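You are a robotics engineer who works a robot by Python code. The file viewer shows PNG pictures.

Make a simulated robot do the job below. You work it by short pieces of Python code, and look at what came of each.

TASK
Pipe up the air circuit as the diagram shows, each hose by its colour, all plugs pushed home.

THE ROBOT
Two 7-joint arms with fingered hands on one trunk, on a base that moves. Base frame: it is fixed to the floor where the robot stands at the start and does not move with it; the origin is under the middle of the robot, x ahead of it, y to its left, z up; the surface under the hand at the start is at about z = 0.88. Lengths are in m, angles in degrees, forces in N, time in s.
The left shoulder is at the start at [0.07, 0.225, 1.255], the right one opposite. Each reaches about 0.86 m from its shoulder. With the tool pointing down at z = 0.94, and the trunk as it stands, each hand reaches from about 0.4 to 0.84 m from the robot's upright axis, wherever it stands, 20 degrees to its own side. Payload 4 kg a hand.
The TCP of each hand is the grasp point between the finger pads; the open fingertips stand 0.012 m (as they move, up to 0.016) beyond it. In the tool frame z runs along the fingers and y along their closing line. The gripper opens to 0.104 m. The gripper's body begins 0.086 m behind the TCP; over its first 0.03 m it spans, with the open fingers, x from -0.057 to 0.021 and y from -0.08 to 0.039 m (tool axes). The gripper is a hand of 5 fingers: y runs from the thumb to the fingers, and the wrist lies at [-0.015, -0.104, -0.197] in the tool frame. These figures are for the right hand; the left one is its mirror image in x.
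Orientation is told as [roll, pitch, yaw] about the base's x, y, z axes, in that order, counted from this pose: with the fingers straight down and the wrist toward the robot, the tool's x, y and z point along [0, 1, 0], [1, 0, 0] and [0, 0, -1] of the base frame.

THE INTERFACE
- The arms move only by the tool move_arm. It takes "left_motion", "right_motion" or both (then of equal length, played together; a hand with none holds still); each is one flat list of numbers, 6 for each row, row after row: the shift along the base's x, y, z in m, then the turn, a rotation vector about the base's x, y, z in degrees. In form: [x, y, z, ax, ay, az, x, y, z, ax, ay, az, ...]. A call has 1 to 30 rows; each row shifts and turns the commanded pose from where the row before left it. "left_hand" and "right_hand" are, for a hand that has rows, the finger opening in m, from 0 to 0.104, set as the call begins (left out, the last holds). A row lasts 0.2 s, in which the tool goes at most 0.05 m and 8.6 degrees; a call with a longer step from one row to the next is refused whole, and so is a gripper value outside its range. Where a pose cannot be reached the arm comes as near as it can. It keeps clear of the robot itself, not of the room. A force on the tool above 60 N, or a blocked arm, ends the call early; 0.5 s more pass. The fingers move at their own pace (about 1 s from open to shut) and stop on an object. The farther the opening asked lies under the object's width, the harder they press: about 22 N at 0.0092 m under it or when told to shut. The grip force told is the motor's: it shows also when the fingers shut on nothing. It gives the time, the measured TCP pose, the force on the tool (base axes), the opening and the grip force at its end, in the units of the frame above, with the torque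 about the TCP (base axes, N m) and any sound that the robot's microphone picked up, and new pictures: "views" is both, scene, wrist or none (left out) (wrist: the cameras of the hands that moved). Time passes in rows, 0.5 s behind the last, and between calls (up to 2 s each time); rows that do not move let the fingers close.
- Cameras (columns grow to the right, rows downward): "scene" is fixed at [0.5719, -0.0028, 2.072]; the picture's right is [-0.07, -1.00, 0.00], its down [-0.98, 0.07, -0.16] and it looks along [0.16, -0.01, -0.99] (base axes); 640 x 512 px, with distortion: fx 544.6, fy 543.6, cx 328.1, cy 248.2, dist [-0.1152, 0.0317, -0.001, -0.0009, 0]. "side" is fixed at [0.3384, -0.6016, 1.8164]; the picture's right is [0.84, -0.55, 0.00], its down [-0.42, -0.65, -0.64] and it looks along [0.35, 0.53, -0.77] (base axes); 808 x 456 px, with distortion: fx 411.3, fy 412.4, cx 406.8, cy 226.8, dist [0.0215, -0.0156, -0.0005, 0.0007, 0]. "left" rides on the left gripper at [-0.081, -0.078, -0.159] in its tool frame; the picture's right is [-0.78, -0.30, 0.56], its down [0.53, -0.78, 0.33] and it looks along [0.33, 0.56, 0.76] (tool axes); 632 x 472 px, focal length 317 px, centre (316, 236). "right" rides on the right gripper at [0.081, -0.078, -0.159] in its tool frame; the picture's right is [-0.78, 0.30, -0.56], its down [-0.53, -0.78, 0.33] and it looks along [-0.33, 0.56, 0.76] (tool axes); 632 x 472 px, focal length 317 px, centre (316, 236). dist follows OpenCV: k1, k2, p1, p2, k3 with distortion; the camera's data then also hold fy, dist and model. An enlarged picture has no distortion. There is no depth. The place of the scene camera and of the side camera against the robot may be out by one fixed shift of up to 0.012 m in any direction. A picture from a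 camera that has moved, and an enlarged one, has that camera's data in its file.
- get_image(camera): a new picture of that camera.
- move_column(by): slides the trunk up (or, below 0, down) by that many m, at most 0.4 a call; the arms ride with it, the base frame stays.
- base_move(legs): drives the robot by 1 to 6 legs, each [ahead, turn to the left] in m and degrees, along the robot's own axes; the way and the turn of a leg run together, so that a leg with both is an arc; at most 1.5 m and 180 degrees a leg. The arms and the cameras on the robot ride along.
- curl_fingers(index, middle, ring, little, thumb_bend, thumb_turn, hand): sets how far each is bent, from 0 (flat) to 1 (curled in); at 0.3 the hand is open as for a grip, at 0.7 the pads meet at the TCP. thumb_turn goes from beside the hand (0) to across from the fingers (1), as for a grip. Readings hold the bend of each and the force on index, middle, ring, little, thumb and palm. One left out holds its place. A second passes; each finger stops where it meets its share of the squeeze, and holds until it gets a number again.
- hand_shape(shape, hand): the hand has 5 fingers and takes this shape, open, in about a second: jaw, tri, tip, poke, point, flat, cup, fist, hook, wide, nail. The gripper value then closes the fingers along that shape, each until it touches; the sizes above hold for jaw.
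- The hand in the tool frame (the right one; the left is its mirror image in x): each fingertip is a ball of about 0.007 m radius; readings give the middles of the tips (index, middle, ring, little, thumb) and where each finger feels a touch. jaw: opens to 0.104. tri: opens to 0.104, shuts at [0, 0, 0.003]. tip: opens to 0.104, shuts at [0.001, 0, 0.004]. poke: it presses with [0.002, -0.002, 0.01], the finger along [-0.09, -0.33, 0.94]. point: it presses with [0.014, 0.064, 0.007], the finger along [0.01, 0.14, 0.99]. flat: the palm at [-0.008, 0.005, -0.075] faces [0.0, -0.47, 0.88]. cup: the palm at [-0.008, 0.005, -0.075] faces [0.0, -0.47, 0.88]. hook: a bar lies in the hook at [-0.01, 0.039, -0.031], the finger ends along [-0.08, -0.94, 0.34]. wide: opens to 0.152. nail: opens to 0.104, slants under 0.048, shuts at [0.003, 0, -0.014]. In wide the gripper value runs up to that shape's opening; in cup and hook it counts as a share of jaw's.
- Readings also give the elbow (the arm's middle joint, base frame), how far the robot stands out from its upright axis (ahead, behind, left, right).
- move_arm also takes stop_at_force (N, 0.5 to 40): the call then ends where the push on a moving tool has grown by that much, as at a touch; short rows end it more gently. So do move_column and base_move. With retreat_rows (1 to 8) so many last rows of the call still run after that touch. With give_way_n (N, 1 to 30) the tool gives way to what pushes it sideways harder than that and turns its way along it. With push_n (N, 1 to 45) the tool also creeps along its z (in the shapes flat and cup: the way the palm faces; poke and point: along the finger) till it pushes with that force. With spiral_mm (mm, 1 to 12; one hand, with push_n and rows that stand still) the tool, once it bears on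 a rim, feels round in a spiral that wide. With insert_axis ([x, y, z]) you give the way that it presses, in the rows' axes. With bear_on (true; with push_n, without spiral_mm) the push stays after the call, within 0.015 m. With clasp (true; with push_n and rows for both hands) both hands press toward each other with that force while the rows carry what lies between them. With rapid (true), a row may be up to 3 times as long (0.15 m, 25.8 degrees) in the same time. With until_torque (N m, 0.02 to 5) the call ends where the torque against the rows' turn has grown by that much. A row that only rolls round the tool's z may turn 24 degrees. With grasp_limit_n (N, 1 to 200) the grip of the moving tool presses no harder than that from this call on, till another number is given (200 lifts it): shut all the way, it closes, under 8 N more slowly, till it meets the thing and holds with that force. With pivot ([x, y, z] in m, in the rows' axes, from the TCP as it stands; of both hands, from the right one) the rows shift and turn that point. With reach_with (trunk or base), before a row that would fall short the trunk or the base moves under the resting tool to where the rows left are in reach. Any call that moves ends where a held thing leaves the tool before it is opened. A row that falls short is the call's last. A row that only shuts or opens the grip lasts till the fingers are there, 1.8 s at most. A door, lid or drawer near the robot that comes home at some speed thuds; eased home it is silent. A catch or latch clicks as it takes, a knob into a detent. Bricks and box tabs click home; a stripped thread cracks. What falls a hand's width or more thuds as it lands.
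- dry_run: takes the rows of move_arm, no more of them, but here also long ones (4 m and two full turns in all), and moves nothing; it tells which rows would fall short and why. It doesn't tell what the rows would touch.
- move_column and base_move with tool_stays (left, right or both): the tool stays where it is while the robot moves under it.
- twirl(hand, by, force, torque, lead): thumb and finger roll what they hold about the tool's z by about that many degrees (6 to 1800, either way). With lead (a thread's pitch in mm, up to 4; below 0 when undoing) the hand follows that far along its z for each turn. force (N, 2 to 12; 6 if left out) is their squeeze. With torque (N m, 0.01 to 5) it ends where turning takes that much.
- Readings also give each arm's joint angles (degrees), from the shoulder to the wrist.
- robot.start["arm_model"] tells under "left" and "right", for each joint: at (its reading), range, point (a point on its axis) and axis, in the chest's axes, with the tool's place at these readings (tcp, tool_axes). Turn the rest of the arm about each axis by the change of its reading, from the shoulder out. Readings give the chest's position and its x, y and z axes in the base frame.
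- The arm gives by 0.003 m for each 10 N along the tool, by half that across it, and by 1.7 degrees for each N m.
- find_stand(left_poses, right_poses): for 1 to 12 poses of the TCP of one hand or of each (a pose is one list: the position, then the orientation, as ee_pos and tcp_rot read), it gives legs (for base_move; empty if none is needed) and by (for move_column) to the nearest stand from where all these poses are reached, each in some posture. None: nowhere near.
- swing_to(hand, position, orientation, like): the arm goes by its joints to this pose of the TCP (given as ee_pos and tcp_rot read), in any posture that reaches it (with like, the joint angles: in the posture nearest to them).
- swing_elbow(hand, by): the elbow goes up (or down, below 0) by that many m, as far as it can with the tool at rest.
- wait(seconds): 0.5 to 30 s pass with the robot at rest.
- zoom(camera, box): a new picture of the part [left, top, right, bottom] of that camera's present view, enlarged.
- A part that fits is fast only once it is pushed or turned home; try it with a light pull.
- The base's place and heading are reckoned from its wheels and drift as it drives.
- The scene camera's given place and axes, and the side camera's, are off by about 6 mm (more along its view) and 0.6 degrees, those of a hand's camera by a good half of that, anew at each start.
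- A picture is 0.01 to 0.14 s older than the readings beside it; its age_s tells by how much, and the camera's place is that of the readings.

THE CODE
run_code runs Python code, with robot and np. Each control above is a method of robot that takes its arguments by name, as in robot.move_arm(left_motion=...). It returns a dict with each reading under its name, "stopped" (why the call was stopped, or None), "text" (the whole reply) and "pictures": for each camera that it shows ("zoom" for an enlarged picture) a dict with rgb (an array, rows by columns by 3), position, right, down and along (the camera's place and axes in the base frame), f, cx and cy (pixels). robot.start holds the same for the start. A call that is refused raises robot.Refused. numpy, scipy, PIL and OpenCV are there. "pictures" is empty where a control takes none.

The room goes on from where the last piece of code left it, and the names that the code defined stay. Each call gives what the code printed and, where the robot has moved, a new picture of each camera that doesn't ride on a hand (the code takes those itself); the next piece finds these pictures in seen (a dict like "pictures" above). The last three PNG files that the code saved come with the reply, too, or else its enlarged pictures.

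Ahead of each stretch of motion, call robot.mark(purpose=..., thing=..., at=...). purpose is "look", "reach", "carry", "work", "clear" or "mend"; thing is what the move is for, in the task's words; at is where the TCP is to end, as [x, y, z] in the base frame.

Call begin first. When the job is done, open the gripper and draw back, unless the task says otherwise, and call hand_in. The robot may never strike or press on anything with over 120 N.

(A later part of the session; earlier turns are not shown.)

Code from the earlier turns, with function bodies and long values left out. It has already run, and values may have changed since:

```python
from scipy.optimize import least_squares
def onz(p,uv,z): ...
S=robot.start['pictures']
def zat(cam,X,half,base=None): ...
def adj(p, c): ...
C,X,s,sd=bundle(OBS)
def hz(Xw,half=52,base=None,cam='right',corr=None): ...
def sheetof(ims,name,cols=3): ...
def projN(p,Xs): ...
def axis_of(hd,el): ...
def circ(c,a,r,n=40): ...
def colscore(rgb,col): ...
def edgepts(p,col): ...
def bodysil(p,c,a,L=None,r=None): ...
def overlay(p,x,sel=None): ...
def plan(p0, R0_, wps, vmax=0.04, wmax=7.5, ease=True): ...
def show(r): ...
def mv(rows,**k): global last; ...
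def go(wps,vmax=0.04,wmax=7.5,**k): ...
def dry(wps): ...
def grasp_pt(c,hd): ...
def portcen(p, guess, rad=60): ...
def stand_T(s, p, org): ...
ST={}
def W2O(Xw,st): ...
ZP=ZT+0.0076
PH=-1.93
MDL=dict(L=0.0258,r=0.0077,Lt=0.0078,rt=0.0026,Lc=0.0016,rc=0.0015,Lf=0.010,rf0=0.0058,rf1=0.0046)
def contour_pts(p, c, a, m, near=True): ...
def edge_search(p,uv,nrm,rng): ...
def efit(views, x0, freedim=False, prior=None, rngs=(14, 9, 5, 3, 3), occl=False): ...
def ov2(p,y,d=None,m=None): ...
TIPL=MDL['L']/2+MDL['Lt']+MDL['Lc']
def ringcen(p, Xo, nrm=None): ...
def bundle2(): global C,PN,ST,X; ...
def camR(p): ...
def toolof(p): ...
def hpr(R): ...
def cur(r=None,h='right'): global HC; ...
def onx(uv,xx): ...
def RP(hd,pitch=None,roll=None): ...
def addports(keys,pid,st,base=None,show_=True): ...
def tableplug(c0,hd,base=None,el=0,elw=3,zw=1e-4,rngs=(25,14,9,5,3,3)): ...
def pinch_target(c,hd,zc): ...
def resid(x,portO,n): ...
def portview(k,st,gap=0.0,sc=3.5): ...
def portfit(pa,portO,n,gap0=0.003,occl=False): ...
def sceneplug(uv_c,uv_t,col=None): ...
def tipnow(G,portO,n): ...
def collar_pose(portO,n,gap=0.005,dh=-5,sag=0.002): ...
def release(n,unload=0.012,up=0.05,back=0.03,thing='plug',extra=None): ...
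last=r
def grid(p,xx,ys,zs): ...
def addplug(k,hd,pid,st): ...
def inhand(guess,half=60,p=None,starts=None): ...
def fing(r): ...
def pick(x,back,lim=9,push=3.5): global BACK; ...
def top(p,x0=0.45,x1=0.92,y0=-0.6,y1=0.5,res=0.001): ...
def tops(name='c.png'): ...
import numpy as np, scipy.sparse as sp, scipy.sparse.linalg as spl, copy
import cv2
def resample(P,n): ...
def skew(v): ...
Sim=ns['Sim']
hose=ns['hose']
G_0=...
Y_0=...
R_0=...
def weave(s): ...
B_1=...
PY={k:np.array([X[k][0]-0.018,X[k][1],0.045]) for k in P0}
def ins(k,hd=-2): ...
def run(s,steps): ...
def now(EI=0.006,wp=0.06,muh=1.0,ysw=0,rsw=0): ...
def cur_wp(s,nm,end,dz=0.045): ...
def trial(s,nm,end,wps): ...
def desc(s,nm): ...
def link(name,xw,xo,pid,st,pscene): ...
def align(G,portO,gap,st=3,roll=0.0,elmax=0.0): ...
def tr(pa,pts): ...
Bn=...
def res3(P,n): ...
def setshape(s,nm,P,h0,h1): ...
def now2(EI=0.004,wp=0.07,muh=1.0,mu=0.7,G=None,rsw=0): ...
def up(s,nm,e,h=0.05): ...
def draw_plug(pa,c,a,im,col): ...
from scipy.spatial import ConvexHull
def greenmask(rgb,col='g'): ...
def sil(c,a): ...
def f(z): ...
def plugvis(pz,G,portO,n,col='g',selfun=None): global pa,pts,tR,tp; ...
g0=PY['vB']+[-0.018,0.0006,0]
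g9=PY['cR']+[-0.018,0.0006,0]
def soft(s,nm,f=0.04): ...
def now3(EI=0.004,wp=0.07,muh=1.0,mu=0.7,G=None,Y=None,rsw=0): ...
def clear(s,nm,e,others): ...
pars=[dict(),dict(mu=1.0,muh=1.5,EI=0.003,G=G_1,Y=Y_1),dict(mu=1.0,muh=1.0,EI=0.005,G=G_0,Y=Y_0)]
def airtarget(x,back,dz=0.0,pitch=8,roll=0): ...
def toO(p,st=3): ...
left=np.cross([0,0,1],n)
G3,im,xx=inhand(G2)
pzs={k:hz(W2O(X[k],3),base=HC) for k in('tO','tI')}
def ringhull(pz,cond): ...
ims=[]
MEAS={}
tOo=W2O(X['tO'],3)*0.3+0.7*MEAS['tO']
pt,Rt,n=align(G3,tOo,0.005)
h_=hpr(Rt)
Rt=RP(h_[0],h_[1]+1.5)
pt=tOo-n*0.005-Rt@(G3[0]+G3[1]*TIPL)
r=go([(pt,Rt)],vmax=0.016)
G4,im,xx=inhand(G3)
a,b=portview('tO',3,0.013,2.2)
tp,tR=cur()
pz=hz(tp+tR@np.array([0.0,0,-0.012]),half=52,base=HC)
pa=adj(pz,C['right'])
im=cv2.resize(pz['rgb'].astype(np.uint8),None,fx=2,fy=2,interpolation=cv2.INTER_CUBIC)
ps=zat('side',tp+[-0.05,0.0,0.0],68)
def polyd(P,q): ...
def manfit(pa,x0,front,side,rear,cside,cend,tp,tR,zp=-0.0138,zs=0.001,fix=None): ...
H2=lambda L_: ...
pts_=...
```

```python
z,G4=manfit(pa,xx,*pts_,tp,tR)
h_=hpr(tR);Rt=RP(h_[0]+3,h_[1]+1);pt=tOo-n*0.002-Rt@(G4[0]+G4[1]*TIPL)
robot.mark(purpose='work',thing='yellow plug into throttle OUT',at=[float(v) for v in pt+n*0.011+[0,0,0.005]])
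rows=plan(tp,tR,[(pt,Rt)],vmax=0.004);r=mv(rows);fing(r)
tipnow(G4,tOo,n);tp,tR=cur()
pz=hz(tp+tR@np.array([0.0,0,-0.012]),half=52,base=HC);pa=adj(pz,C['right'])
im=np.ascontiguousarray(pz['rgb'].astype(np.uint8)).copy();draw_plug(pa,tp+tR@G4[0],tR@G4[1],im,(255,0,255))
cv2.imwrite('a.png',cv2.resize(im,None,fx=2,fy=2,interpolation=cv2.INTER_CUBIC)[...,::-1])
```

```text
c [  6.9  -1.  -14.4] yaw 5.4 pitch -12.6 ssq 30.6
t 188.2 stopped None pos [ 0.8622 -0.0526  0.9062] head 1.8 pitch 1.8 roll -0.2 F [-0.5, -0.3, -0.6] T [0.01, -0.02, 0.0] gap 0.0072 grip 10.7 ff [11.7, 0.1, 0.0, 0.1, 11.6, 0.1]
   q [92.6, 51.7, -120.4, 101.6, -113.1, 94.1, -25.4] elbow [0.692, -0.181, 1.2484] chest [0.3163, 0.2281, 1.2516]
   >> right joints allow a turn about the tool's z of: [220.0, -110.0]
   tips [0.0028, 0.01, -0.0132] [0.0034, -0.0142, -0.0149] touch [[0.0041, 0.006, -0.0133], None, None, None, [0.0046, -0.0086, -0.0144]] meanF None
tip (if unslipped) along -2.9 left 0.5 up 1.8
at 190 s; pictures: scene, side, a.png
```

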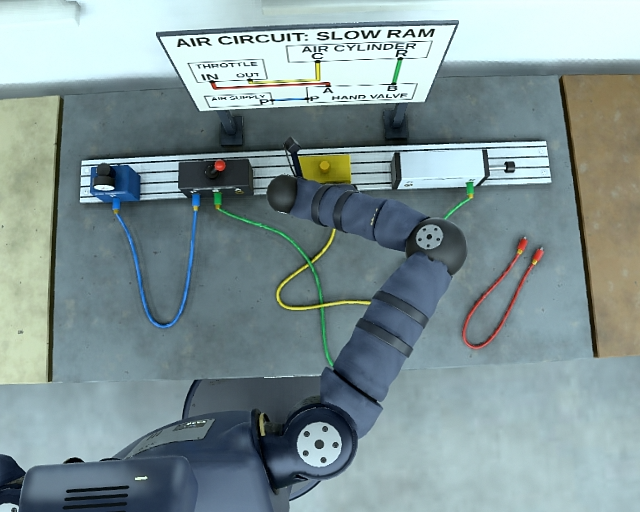

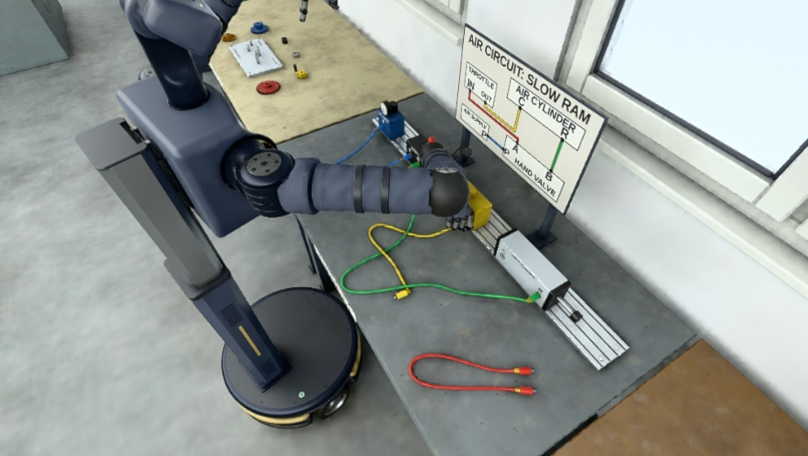

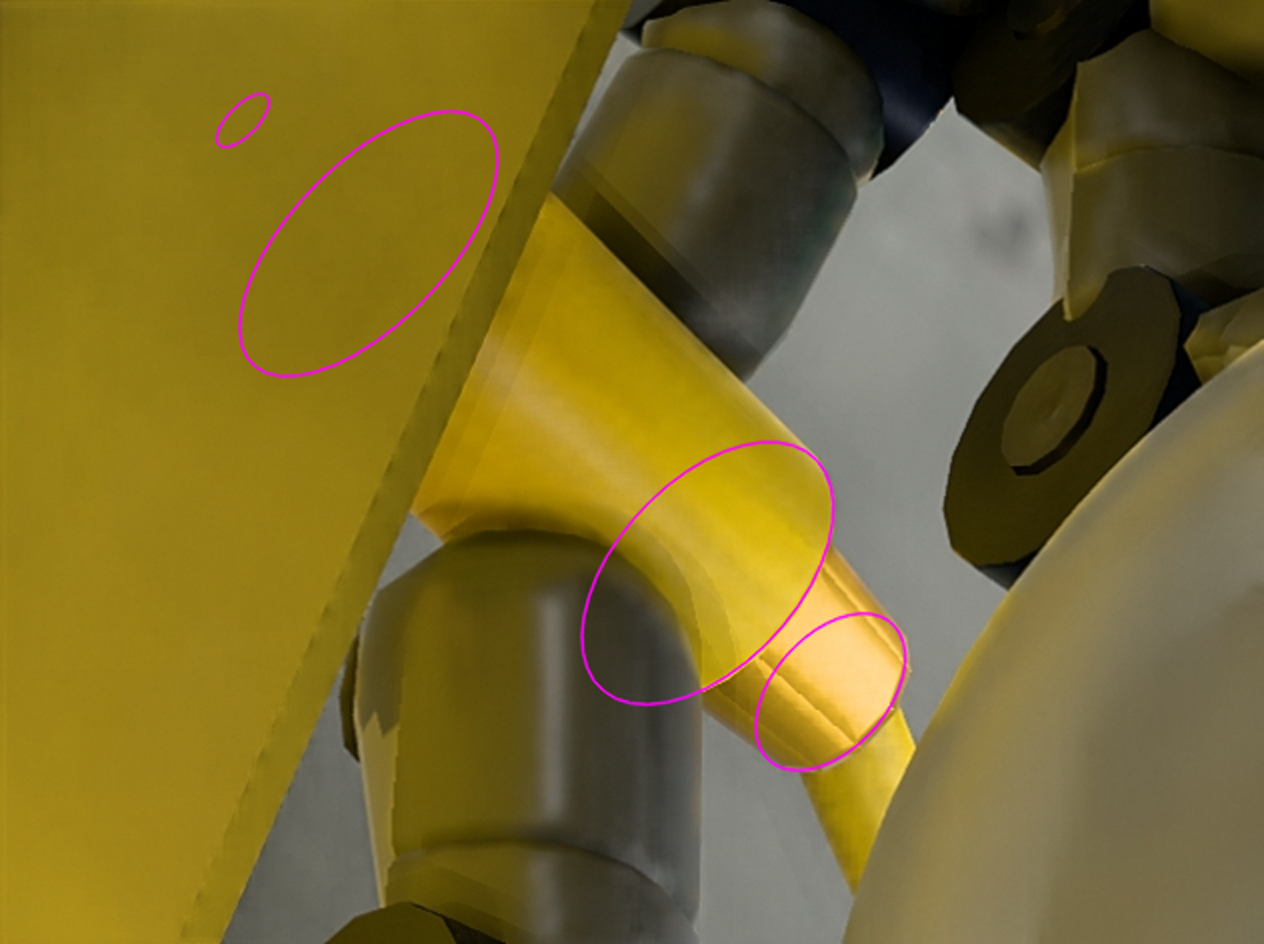

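```python
r=mv([list(n*0.001-left*0.0005+np.array([0,0,-0.0019]))+[0,0,0],list(n*0.002)+[0,0,0],list(n*0.002)+[0,0,0],list(n*0.002+np.array([0,0,0.0004]))+[0,0,0],[0]*6,[0]*6],stop_at_force=6);fing(r)
def shot(G,name='a.png',portO=None):
    global tp,tR,pz,pa
    tp,tR=cur();pz=hz(tp+tR@np.array([0.0,0,-0.012]),half=52,base=HC);pa=adj(pz,C['right'])
    im=np.ascontiguousarray(pz['rgb'].astype(np.uint8)).copy();draw_plug(pa,tp+tR@G[0],tR@G[1],im,(255,0,255))
    if portO is not None: draw_plug(pa,portO-n*(0.0129+0.0045),n,im,(0,255,255))
    cv2.imwrite(name,cv2.resize(im,None,fx=2,fy=2,interpolation=cv2.INTER_CUBIC)[...,::-1])
tipnow(G4,tOo,n);shot(G4)
```

```text
t 193.5 stopped None pos [ 0.8676 -0.0532  0.904 ] head 1.8 pitch 1.7 roll -0.3 F [-3.7, -0.7, -1.3] T [0.04, -0.04, -0.01] gap 0.0066 grip 11.4 ff [11.6, 0.1, 0.0, 0.1, 10.8, 0.0]
   q [92.2, 51.1, -120.3, 100.1, -113.1, 93.5, -26.1] elbow [0.6949, -0.1756, 1.2491] chest [0.3159, 0.2266, 1.2518]
   >> right joints allow a turn about the tool's z of: [220.0, -110.0]
   tips [0.0036, 0.009, -0.0133] [0.003, -0.0129, -0.0144] touch [[0.004, 0.007, -0.0137], None, None, None, [0.0027, -0.0079, -0.0152]] meanF [-3.7, -0.67, -1.61]
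tip (if unslipped) along 2.4 left -1.5 up -1.8
at 194 s; pictures: scene, side, a.png
```

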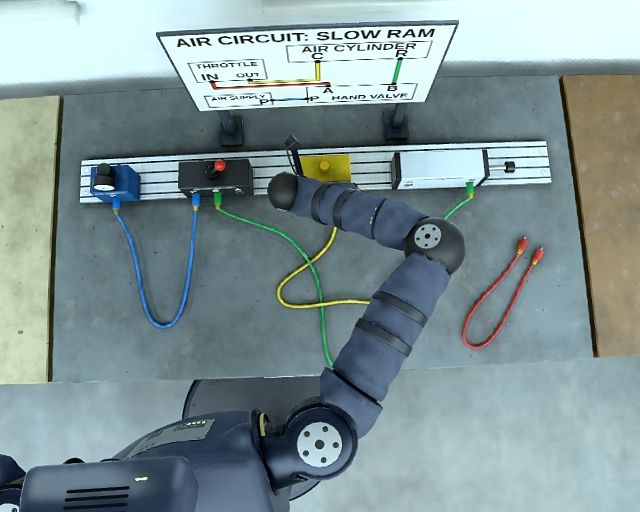

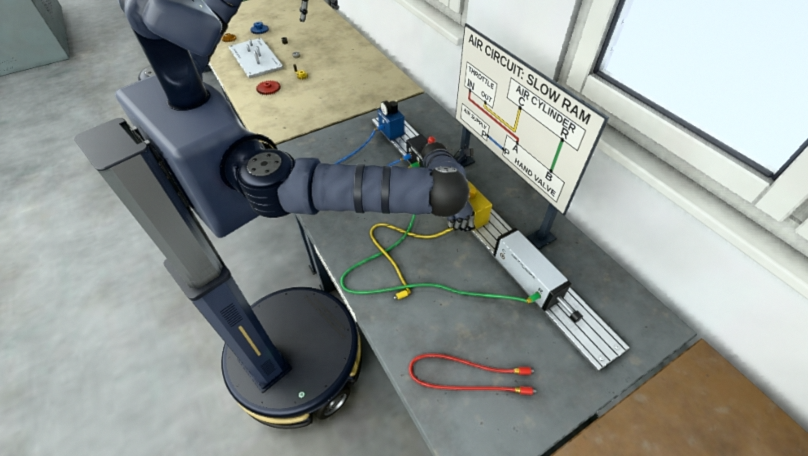

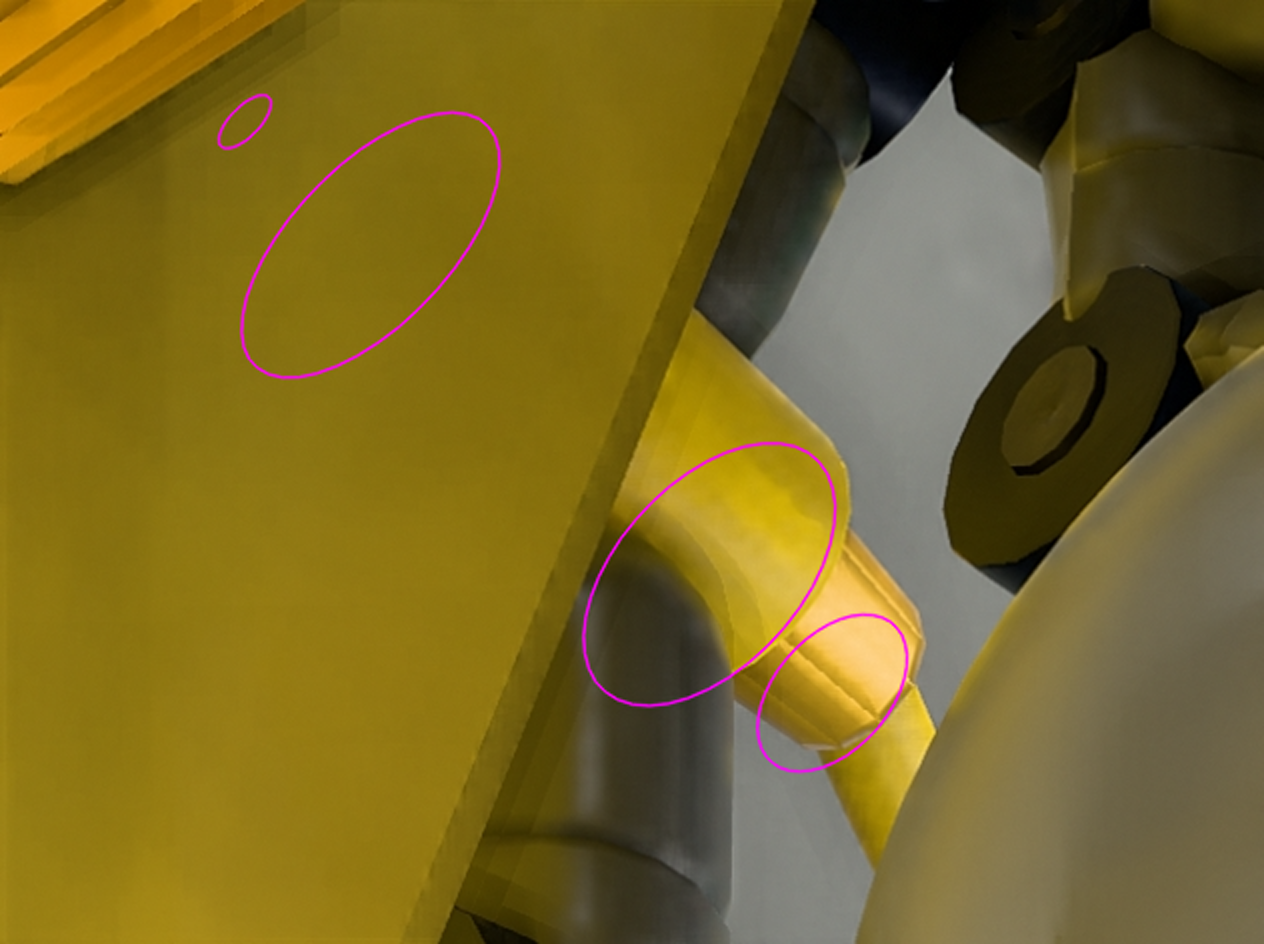

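```python
st_=n*0.0002+left*0.0005+np.array([0,0,0.0022])
r=mv([list(st_)+[0,0,0]]*3+[[0]*6]*2);fing(r)
tipnow(G4,tOo,n);shot(G4,portO=tOo)
pin=tp+tR@np.array([0.003,-0.0012,-0.0137])-tOo;print('pinch from port',(np.array([pin@n,pin@left,pin[2]])*1000).round(1))
```

```text
t 194.6 stopped None pos [ 0.868  -0.0525  0.9104] head 1.7 pitch 1.4 roll -0.1 F [-5.5, -1.3, -3.1] T [0.04, -0.02, -0.07] gap 0.0067 grip 11.3 ff [11.7, 0.0, 0.0, 0.0, 9.3, 0.0]
   q [92.7, 51.1, -120.0, 100.1, -112.5, 94.3, -26.5] elbow [0.6948, -0.1776, 1.2522] chest [0.3158, 0.2264, 1.2518]
   >> right joints allow a turn about the tool's z of: [220.0, -110.0]
   tips [0.0036, 0.009, -0.0133] [0.003, -0.0129, -0.0144] touch [[0.0039, 0.0069, -0.0128], None, None, None, [0.0023, -0.0079, -0.0152]] meanF [-5.91, -1.65, -3.09]
tip (if unslipped) along 2.6 left -0.4 up 3.5
pinch from port [-22.3   0.2  -2.6]
at 195 s; pictures: scene, side, a.png
```

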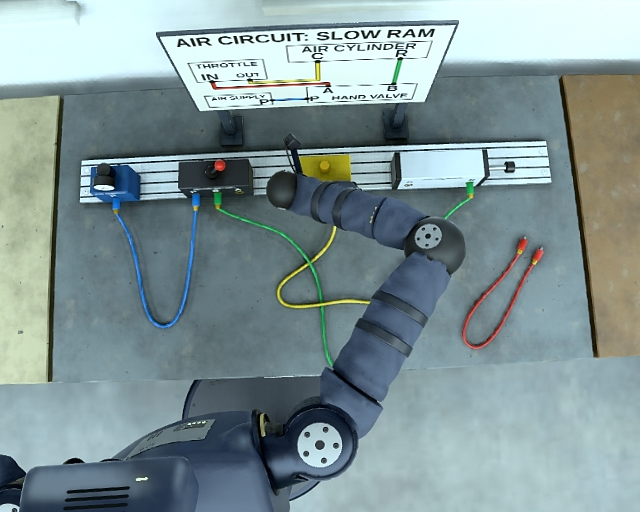

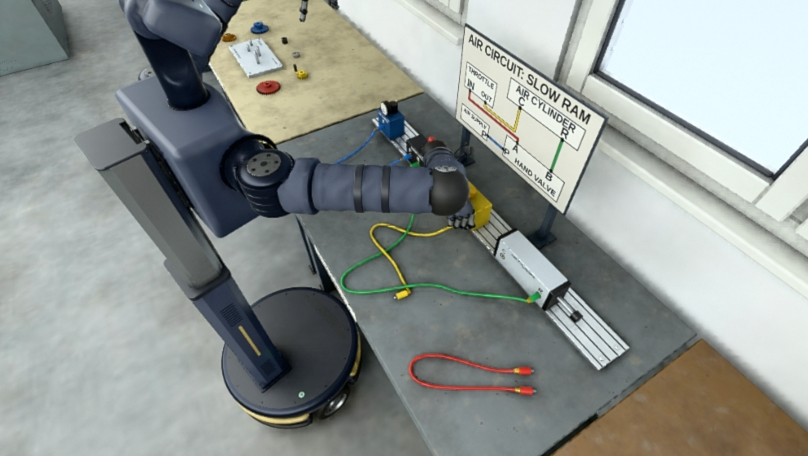

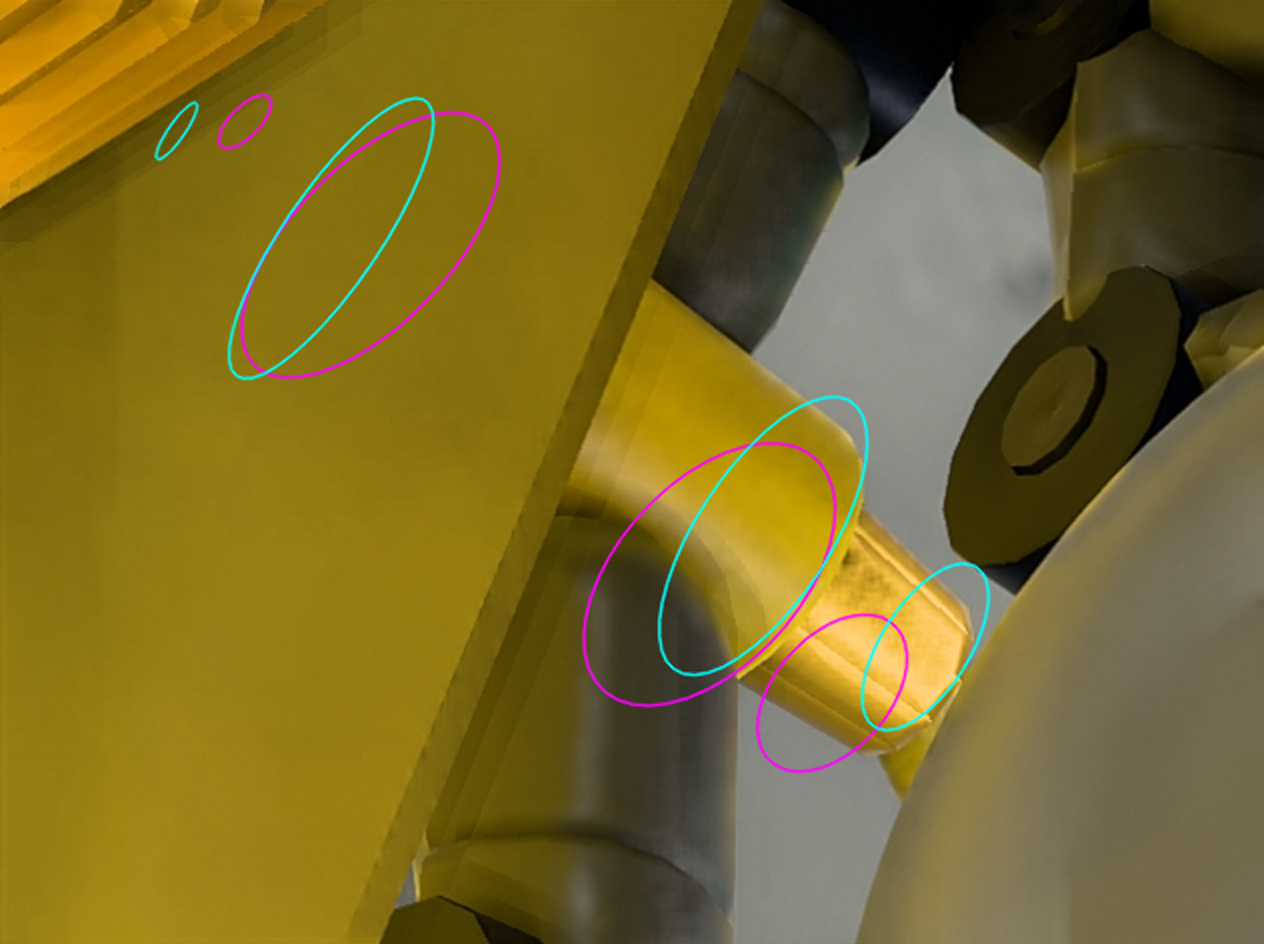

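```python
rows=[list(n*0.002+np.array([0,0,0.0017]))+[0,0,0]]*2+[list(n*0.002+left*0.0003)+[0,0,0]]*2+[[0]*6]*2
r=mv(rows,grasp_limit_n=12);fing(r)
shot(G4,portO=tOo)
pin=tp+tR@np.array([0.003,-0.0012,-0.0137])-tOo;print('pinch from port',(np.array([pin@n,pin@left,pin[2]])*1000).round(1))
```

```text
t 196.1 stopped None pos [ 0.8729 -0.0518  0.914 ] head 1.7 pitch 1.4 roll -0.1 F [-11.8, -2.5, -1.6] T [0.01, -0.15, -0.08] gap 0.0068 grip 11.9 ff [12.2, 0.0, 0.0, 0.0, 9.8, 0.0]
   q [93.0, 50.8, -119.7, 99.0, -112.2, 94.4, -27.5] elbow [0.6928, -0.177, 1.2551] chest [0.3151, 0.2271, 1.2506]
   >> right joints allow a turn about the tool's z of: [220.0, -110.0]
   tips [0.0036, 0.009, -0.0133] [0.0007, -0.0129, -0.0163] touch [[0.004, 0.007, -0.0131], None, None, None, [0.0012, -0.0086, -0.0151]] meanF [-11.25, -1.47, -1.87]
pinch from port [-15.9  -1.4   1.9]
at 196 s; pictures: scene, side, a.png
```

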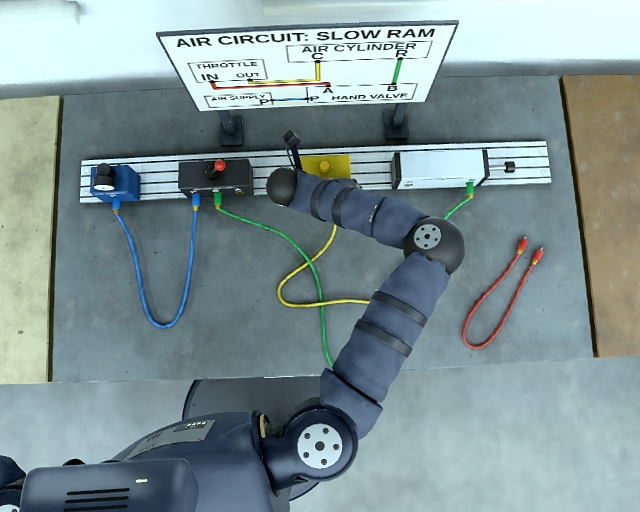

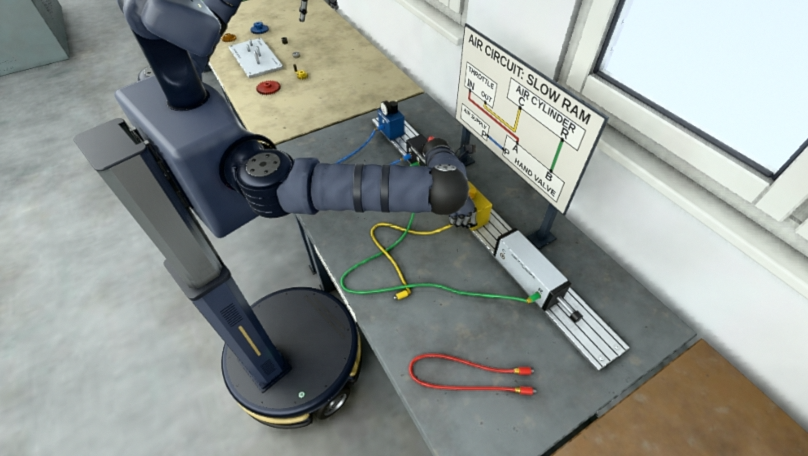

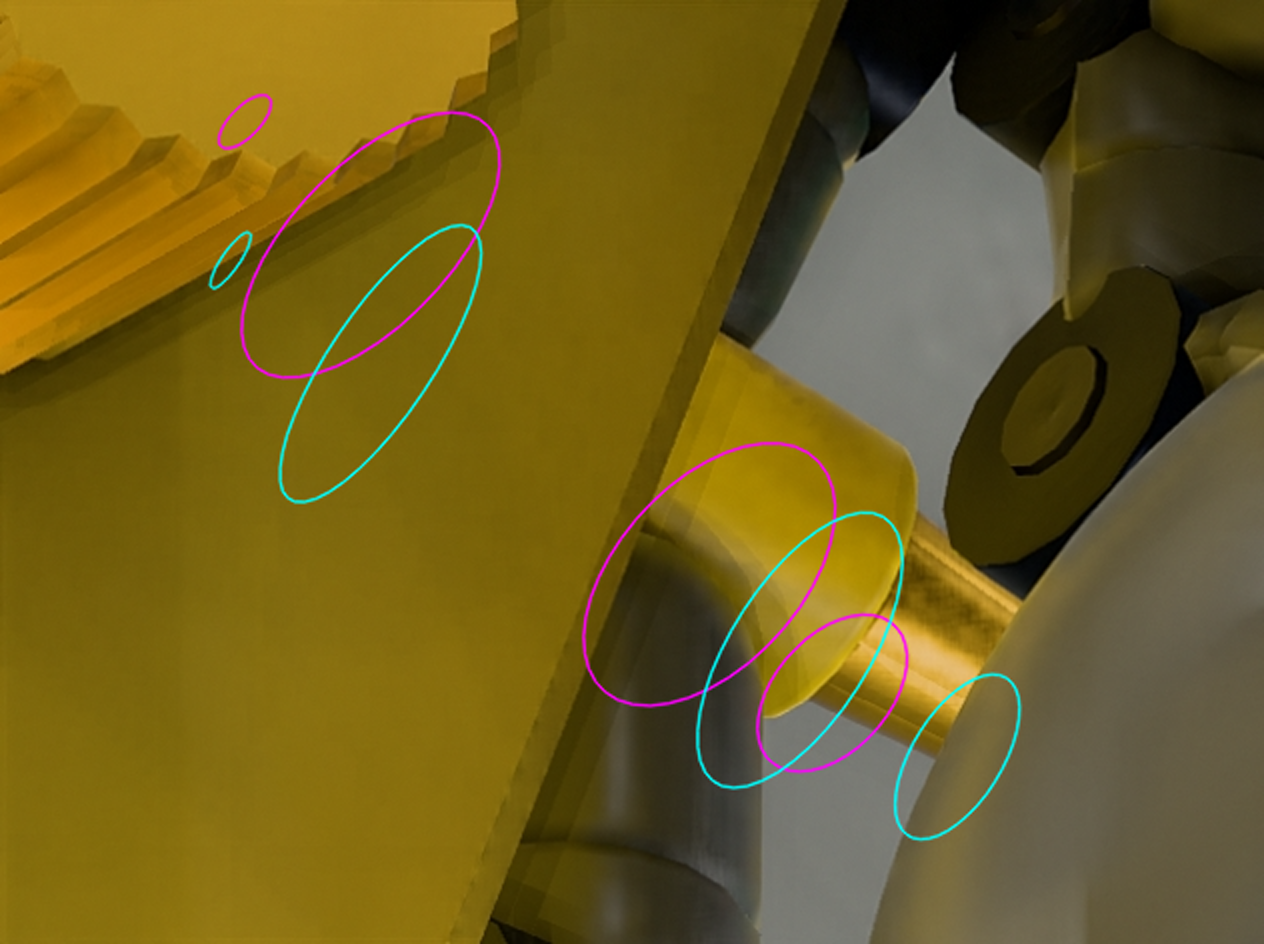

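```python
E0=np.zeros((0,2))
def pfit(pa,portO,side,rear,cside,cend,gap0=0.004):
    L=MDL['L']/2
    def f(z):
        a=axis_of(z[3],z[4]);c=z[:3];cp=lambda s_,r_:projN(pa,circ(c+a*s_,a,r_))
        F,Rr,C0,C1=cp(L,MDL['r']),cp(-L,MDL['r']),cp(-L,MDL['rf0']),cp(-L-MDL['Lf'],MDL['rf1'])
        hd=lambda P,q:(lambda E:(q@E[:,:2].T+E[:,2]).max(1))(ConvexHull(P).equations) if len(q) else np.zeros(0)
        t=c+a*(L+0.004)-portO
        return np.concatenate([hd(np.vstack([F,Rr]),side),hd(Rr,rear),hd(np.vstack([C0,C1]),cside),hd(C1,cend),[t@left/0.0007,t[2]/0.0004]])
    s_=least_squares(f,list(portO-n*(gap0+L))+[PH,0],x_scale=[1e-3]*3+[2,2]);resid(s_.x,portO,n);print('ssq %.1f'%(s_.fun**2).sum(),'c in tool',(tR.T@(s_.x[:3]-tp)*1000).round(1));return s_.x
z=pfit(pa,tOo,H2([(730,338),(800,385),(890,443)]),H2([(912,470),(916,505),(905,555),(880,610),(850,655),(815,693),(780,714)]),H2([(925,520),(1010,600),(820,705),(930,757)]),E0)
```

```text
tip from port: along 4.6 left -1.9 up 0.5 | heading err 3.2 el 1.5
ssq 20.9 c in tool [  1.7   0.5 -11.8]
at 196 s; pictures: none, as the robot has not moved
```

```python
tO2=tOo-left*0.0008
pc,Rc=collar_pose(tO2,n,gap=0.0045,dh=-2,sag=0.002)
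r=mv([list(-n*0.0025-np.array([0,0,0.0008]))+[0,0,0]]*2);fing(r)
p,R=cur()
r=mv(np.vstack([np.zeros((1,6)),plan(p,R,[(pc,Rc)],vmax=0.01)]),right_hand=0.020);fing(r)
tp,tR=cur();pz=hz(tO2-n*0.022,half=60,base=HC)
x,im=portfit(adj(pz,C['right']),tO2,n,0.0045)
rear=x[:3]-axis_of(x[3],x[4])*MDL['L']/2;print('rear in tool',(tR.T@(rear-tp)*1000).round(1))
cv2.imwrite('a.png',im[...,::-1])
```

```text
t 196.8 stopped None pos [ 0.8712 -0.0523  0.9125] head 1.8 pitch 1.6 roll -0.1 F [-5.3, -1.5, -0.5] T [0.02, -0.04, -0.02] gap 0.0069 grip 12.0 ff [12.3, 0.1, 0.1, 0.0, 10.4, 0.0]
   q [93.0, 51.2, -119.7, 99.9, -112.5, 94.5, -26.9] elbow [0.6937, -0.1777, 1.2524] chest [0.3152, 0.2275, 1.2502]
   >> right joints allow a turn about the tool's z of: [220.0, -110.0]
   tips [0.005, 0.0095, -0.0124] [0.0038, -0.0138, -0.0157] touch [[0.0053, 0.0074, -0.0126], None, None, None, [0.0028, -0.0077, -0.015]] meanF None
t 199.3 stopped None pos [ 0.8571 -0.0499  0.9087] head -3.9 pitch 8.1 roll -0.2 F [-0.2, -0.3, -0.6] T [0.03, 0.01, -0.03] gap 0.0196 grip 0.0 ff [0.0, 0.0, 0.0, 0.0, 0.0, 0.1]
   q [91.7, 52.7, -119.6, 105.1, -115.5, 95.5, -14.4] elbow [0.6909, -0.1839, 1.2466] chest [0.3156, 0.2279, 1.2502]
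   >> right joints allow a turn about the tool's z of: [210.0, -120.0]
   tips [0.0031, 0.0166, -0.0133] [0.0029, -0.0178, -0.0158] touch None meanF None
tip from port: along 4.3 left 0.3 up 0.1 | heading err -1.4 el 6.1
gap 4.5 mm rms 0.56 82
rear in tool [  6.9  -0.5 -12. ]
at 199 s; pictures: scene, side, a.png
```

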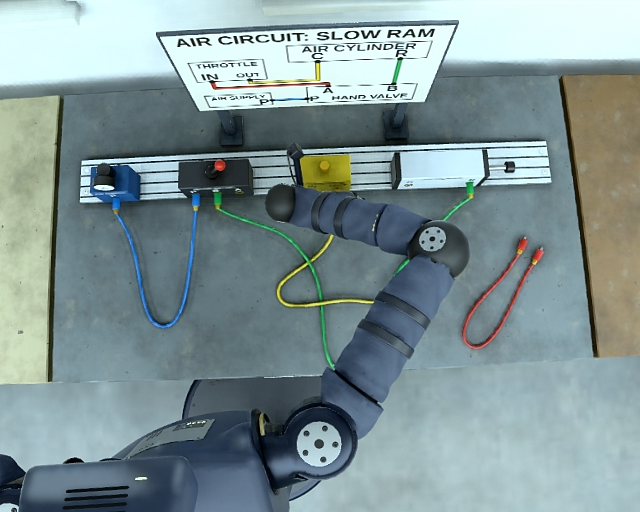

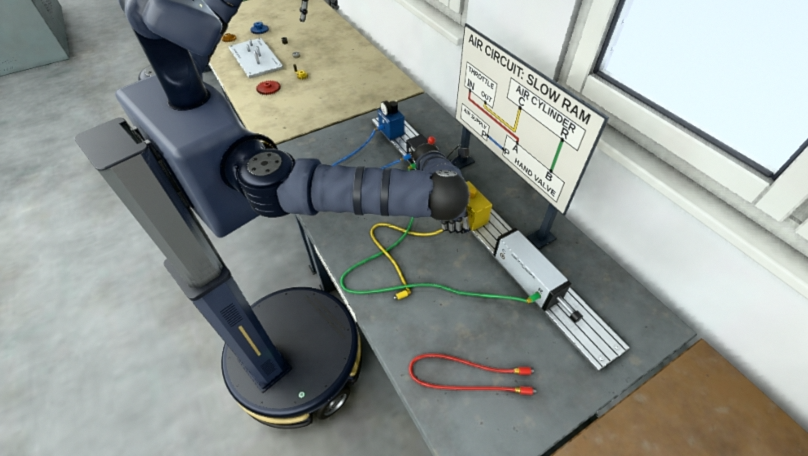

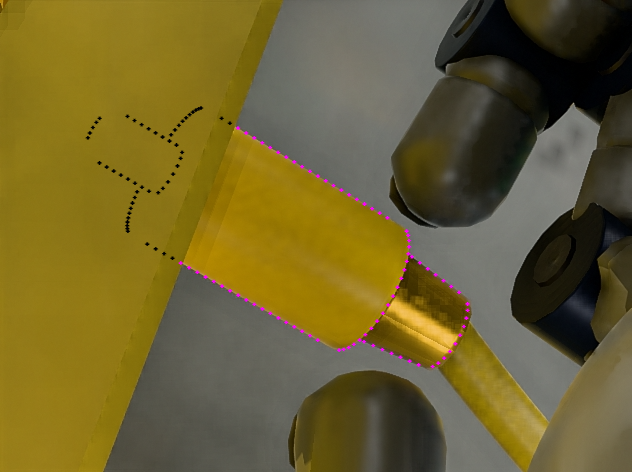

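```python
dv=tR@(tR.T@(rear-tp)-np.array([0.0091,-0.0008,-0.0142]));print(dv*1000)
r=mv([list(dv)+[0,0,0]])
r=mv([[0]*6]*4,right_hand=0.0,grasp_limit_n=10);fing(r)
tp,tR=cur();pz=hz(tO2-n*0.022,half=60,base=HC)
x,im=portfit(adj(pz,C['right']),tO2,n,0.0045)
rear=x[:3]-axis_of(x[3],x[4])*MDL['L']/2;print('rear in tool',(tR.T@(rear-tp)*1000).round(1))
cv2.imwrite('a.png',im[...,::-1])
```

```text
[-1.8695 -0.2012 -2.5218]
t 200.0 stopped None pos [ 0.8546 -0.0511  0.9049] head -3.9 pitch 8.0 roll -0.2 F [-0.2, 0.4, 0.2] T [0.02, -0.01, 0.02] gap 0.0195 grip 0.1 ff [0.0, 0.1, 0.1, 0.0, 0.0, 0.1]
   q [91.3, 52.7, -119.8, 105.2, -115.8, 95.2, -14.2] elbow [0.6898, -0.1855, 1.2459] chest [0.3157, 0.2278, 1.2502]
   >> right joints allow a turn about the tool's z of: [210.0, -120.0]
t 202.1 stopped None pos [ 0.8529 -0.0504  0.9055] head -3.9 pitch 8.0 roll -0.2 F [-1.0, 0.0, -0.8] T [0.0, 0.01, -0.05] gap 0.0028 grip 8.9 ff [8.1, 0.0, 0.0, 0.0, 7.0, 0.1]
   q [91.2, 52.7, -119.8, 105.2, -115.8, 95.2, -14.1] elbow [0.6898, -0.1855, 1.2459] chest [0.3153, 0.2277, 1.2502]
   >> right joints allow a turn about the tool's z of: [210.0, -120.0]
   tips [0.0054, 0.0074, -0.013] [0.0028, -0.0121, -0.0148] touch [[0.0061, 0.0027, -0.0145], None, None, None, [0.0024, -0.0071, -0.0154]] meanF [-0.56, -0.19, -0.05]
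tip from port: along 5.2 left -0.1 up -0.0 | heading err -1.3 el 6.5
gap 3.6 mm rms 0.65 73
rear in tool [ 10.2  -2.1 -16.3]
at 202 s; pictures: scene, side, a.png
```

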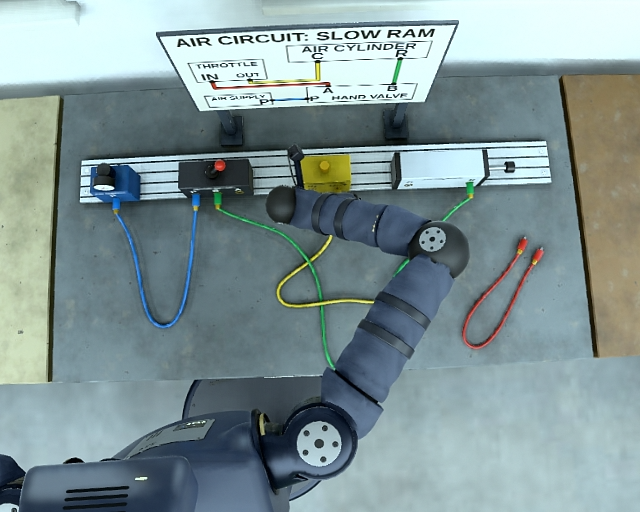

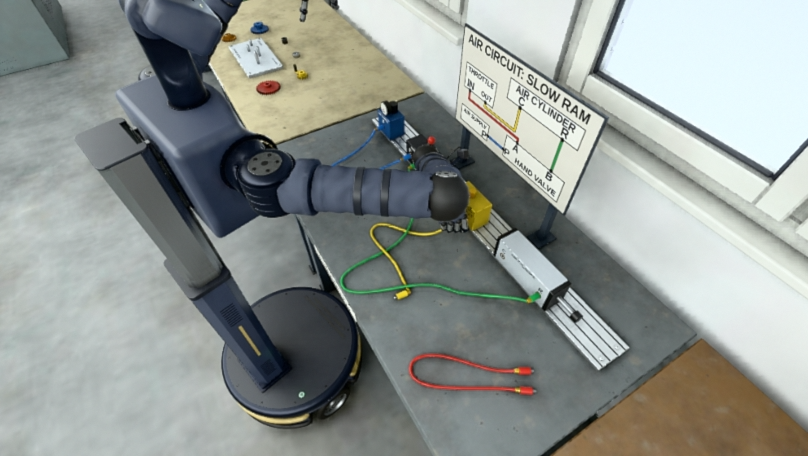

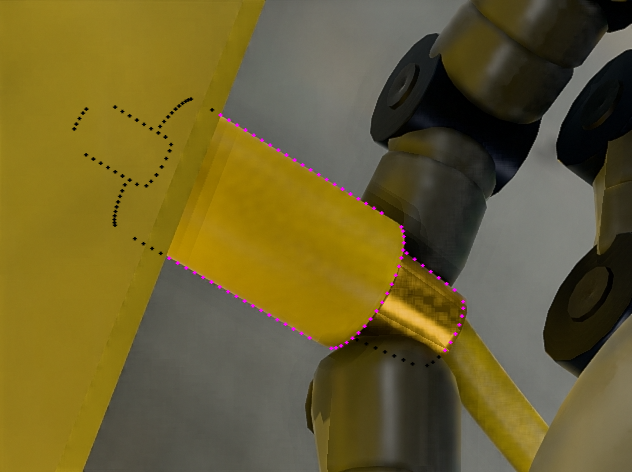

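```python
rows=[list(n*0.001+np.array([0,0,0.002]))+[0,0,0],list(n*0.002+np.array([0,0,0.002]))+[0,0,0]]+[list(n*0.0035+left*0.0001)+[0,0,0]]*4
r=mv(rows,stop_at_force=20);fing(r)
tp,tR=cur();pz=hz(tO2-n*0.022,half=60,base=HC)
x,im=portfit(adj(pz,C['right']),tO2,n,0.002)
rear=x[:3]-axis_of(x[3],x[4])*MDL['L']/2;print('rear in tool',(tR.T@(rear-tp)*1000).round(1))
cv2.imwrite('a.png',im[...,::-1])
```

```text
t 204.3 stopped stopped in row 6 (right hand): the force on the tool changed by as much as was asked; the commanded pose now lies on the row's line, as far along as the tool got pos [ 0.861  -0.0523  0.9073] head -4.3 pitch 7.8 roll 0.0 F [-9.1, -2.2, -0.7] T [0.01, -0.16, -0.04] gap 0.0019 grip 9.7 ff [12.1, 0.0, 0.0, 0.0, 8.5, 0.0]
   q [91.1, 52.0, -119.2, 103.0, -115.3, 95.1, -15.5] elbow [0.6903, -0.1805, 1.2468] chest [0.3135, 0.2272, 1.2522]
   >> right joints allow a turn about the tool's z of: [210.0, -120.0]
   >> heard: snap
   >> stopped in row 6 (right hand): the force on the tool changed by as much as was asked; the commanded pose now lies on the row's line, as far along as the tool got
   tips [0.0036, 0.0066, -0.0121] [0.0009, -0.011, -0.0162] touch [[0.0053, 0.004, -0.0138], None, None, None, [0.0018, -0.0063, -0.0168]] meanF None
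tip from port: along 8.7 left -0.0 up 0.2 | heading err 0.8 el 2.3
gap 0.0 mm rms 0.51 56
rear in tool [  6.9  -0.5 -16.1]
at 204 s; pictures: scene, side, a.png
```

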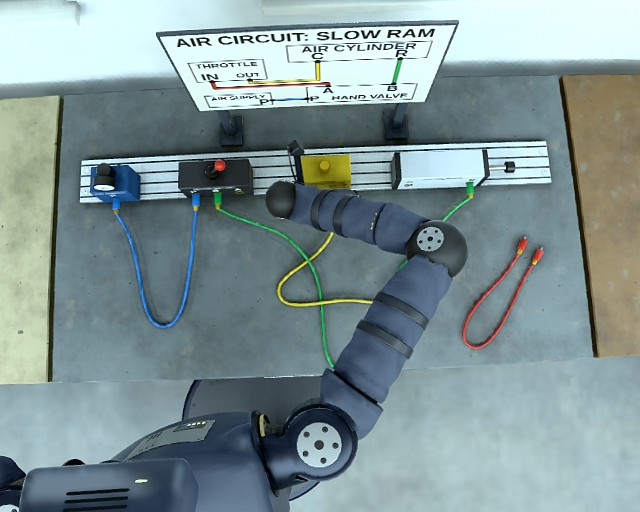

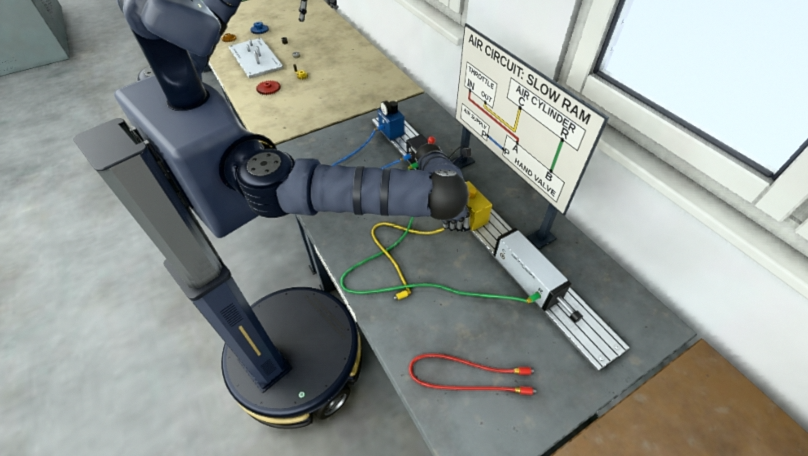

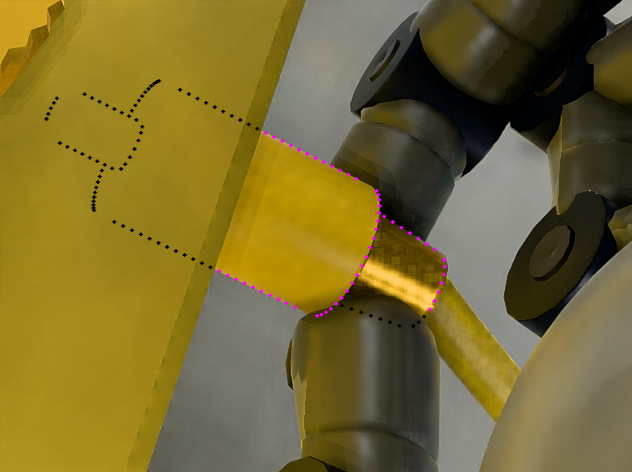

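```python
As=adj(S['side'],C['side']);c0=onz(As,(402,294),ZP)
p2=adj(zat('side',c0,68),C['side']);best=None
for hd in(-150,-165,180,165):
    x,e,dat=efit([(p2,0)],list(c0)+[hd,0],prior=lambda z:np.array([(z[2]-ZP)/1e-4,z[4]*3]),rngs=(14,10,6,4,2.5))
    sc=e/dat[0][2].sum()
    if best is None or sc<best[0]: best=(sc,x,e,dat)
_,xy1,e,dat=best;print(xy1,e,dat[0][2].sum())
cv2.imwrite('a.png',ov2(p2,xy1,dat[0])[...,::-1]);tops()
```

```text
[  0.6101  -0.1456   0.8883 172.0344  -0.0708] 0.4057963613131899 136
at 204 s; pictures: a.png, c.png
```

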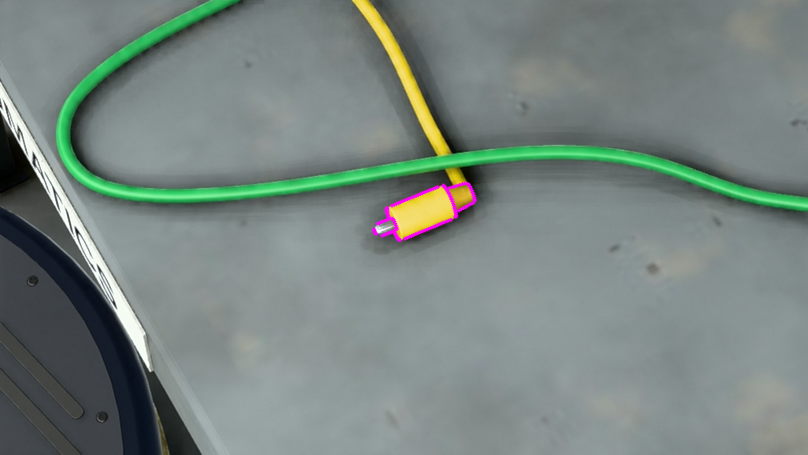

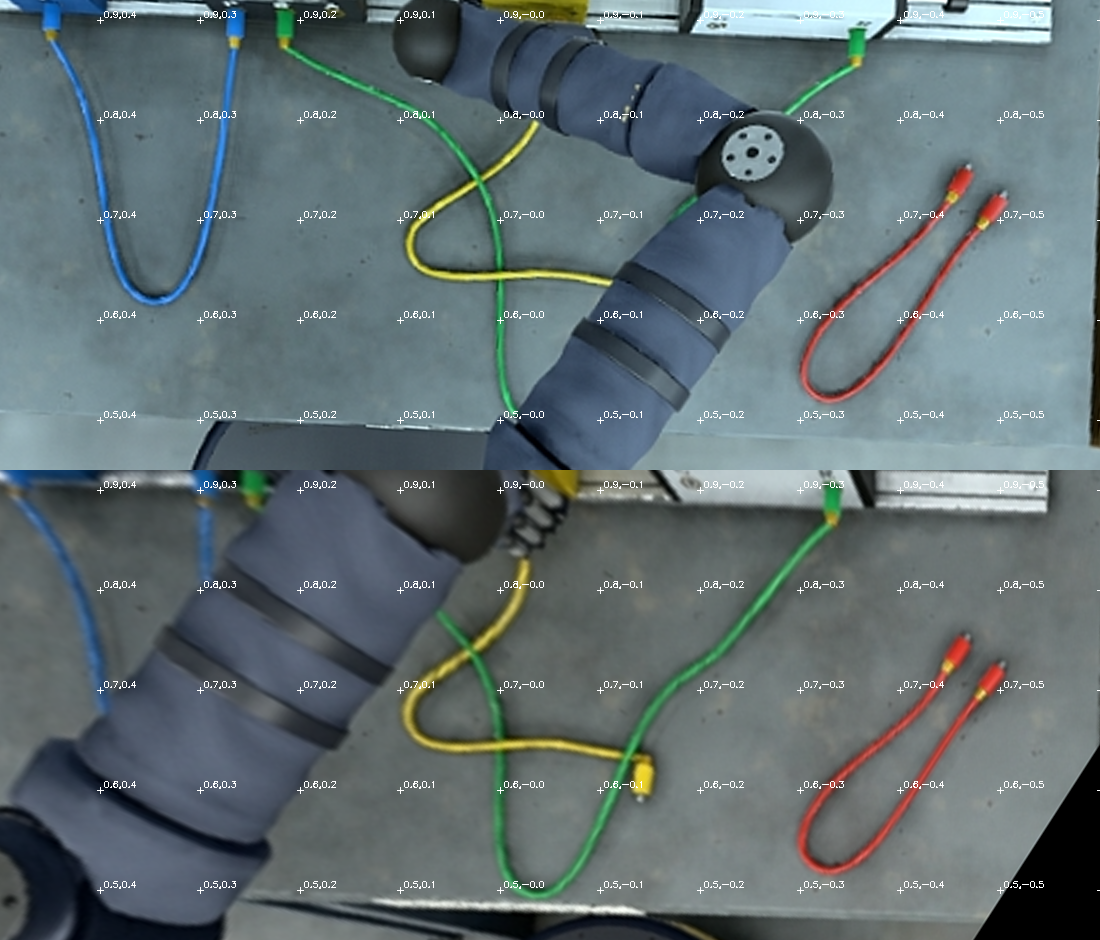

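```python
def T2(pts): return np.array([[0.92-(q[1]%470)*0.001,0.5-q[0]*0.001,q[2] if len(q)>2 else 0.0033] for q in pts])
Gn=np.vstack([g0,T2([(340,78,.03),(400,102,.018),(450,135,.013),(482,182,.011),(497,230,.005),(500,275),(500,350),(508,868),(538,895),(580,865),(608,805,.005),(630,755,.011),(655,708,.005),(715,655),(770,590,.02)]),g9])
Yn=np.vstack([T2([(643,758,.006),(630,755),(570,745,.005),(500,745,.011),(440,742,.005),(410,712),(425,685),(470,655),(505,622,.008),(523,580,.025)]),PY['tO']+[-0.018,0.0006,0]])
def now4(EI=0.004,wp=0.07,muh=1.0,mu=0.7,G=None,Y=None,rsw=0):
    s=Sim({'g':(hose(G_0 if G is None else G,48),0),'y':(hose(Y_0 if Y is None else Y,25),0),'r':(hose(R_0,26),rsw),'b':(hose(B_1,28),1)},EI=EI,wp=wp,muh=muh,mu=mu)
    for nm in 'grb': soft(s,nm)
    L=[setshape(s,'g',Gn,-2,-2),setshape(s,'y',Yn,172,-2),setshape(s,'b',Bn,-2,-2)]
    s.grab('b',0);s.grab('b',1);s.grab('g',0);s.grab('g',1);s.grab('y',1);s.settle();return s,L
ims=[]
for par in pars[:2]:
    s,L=now4(**par);print(L);log=[s.draw()]
    s.move('y',0,up(s,'y',0,0.04)+[((0.67,-0.20,0.055),-110),((0.75,-0.215,0.06),-45)]+ins('cC'),log);ims+=log[2:]
    P=s.x[s.nid['g']];print('green max z',P[:,2].max().round(3))
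sheetof([cv2.resize(i,None,fx=0.8,fy=0.8,interpolation=cv2.INTER_AREA) for i in ims],'a.png',4)
yO=W2O(xy1[:3],3);hdO=xy1[3]-360-np.degrees(ST[3][2]);BACK=0.003
pt,Rt=pinch_target(yO,hdO,ZP+0.03);p,R=cur()
wR=[(np.array([0.76,-0.09,0.975]),RP(-60)),(np.array([0.67,-0.135,0.965]),RP(-135)),(pt,Rt)]
dry([(p-n*0.035+[0,0,0.05],RP(-10))]+wR+[(pt-[0,0,0.03],Rt),(np.array([0.67,-0.2,0.92]),RP(-110)),(np.array([0.75,-0.215,0.925]),RP(-45)),(np.array([0.88,-0.205,0.912]),RP(-3))])
```

```text
[(np.float64(0.9885367637359919), np.float64(0.9826892763746647)), (np.float64(0.49290033112129833), np.float64(0.502659411001922)), (np.float64(0.5577731661831412), np.float64(0.551168999165015))]
green max z 0.046
[(np.float64(0.9885367637359919), np.float64(0.9785150565175249)), (np.float64(0.49290033112129833), np.float64(0.49490521748776395)), (np.float64(0.5577731661831412), np.float64(0.551168999165015))]
green max z 0.048
every row is in reach
right fingertips at the last pose, as now bent (base frame): [[0.887, -0.212, 0.924], [0.869, -0.202, 0.969], [0.85, -0.198, 0.973], [0.839, -0.198, 0.977], [0.884, -0.194, 0.927]]
at 204 s; pictures: scene, side, a.png
```

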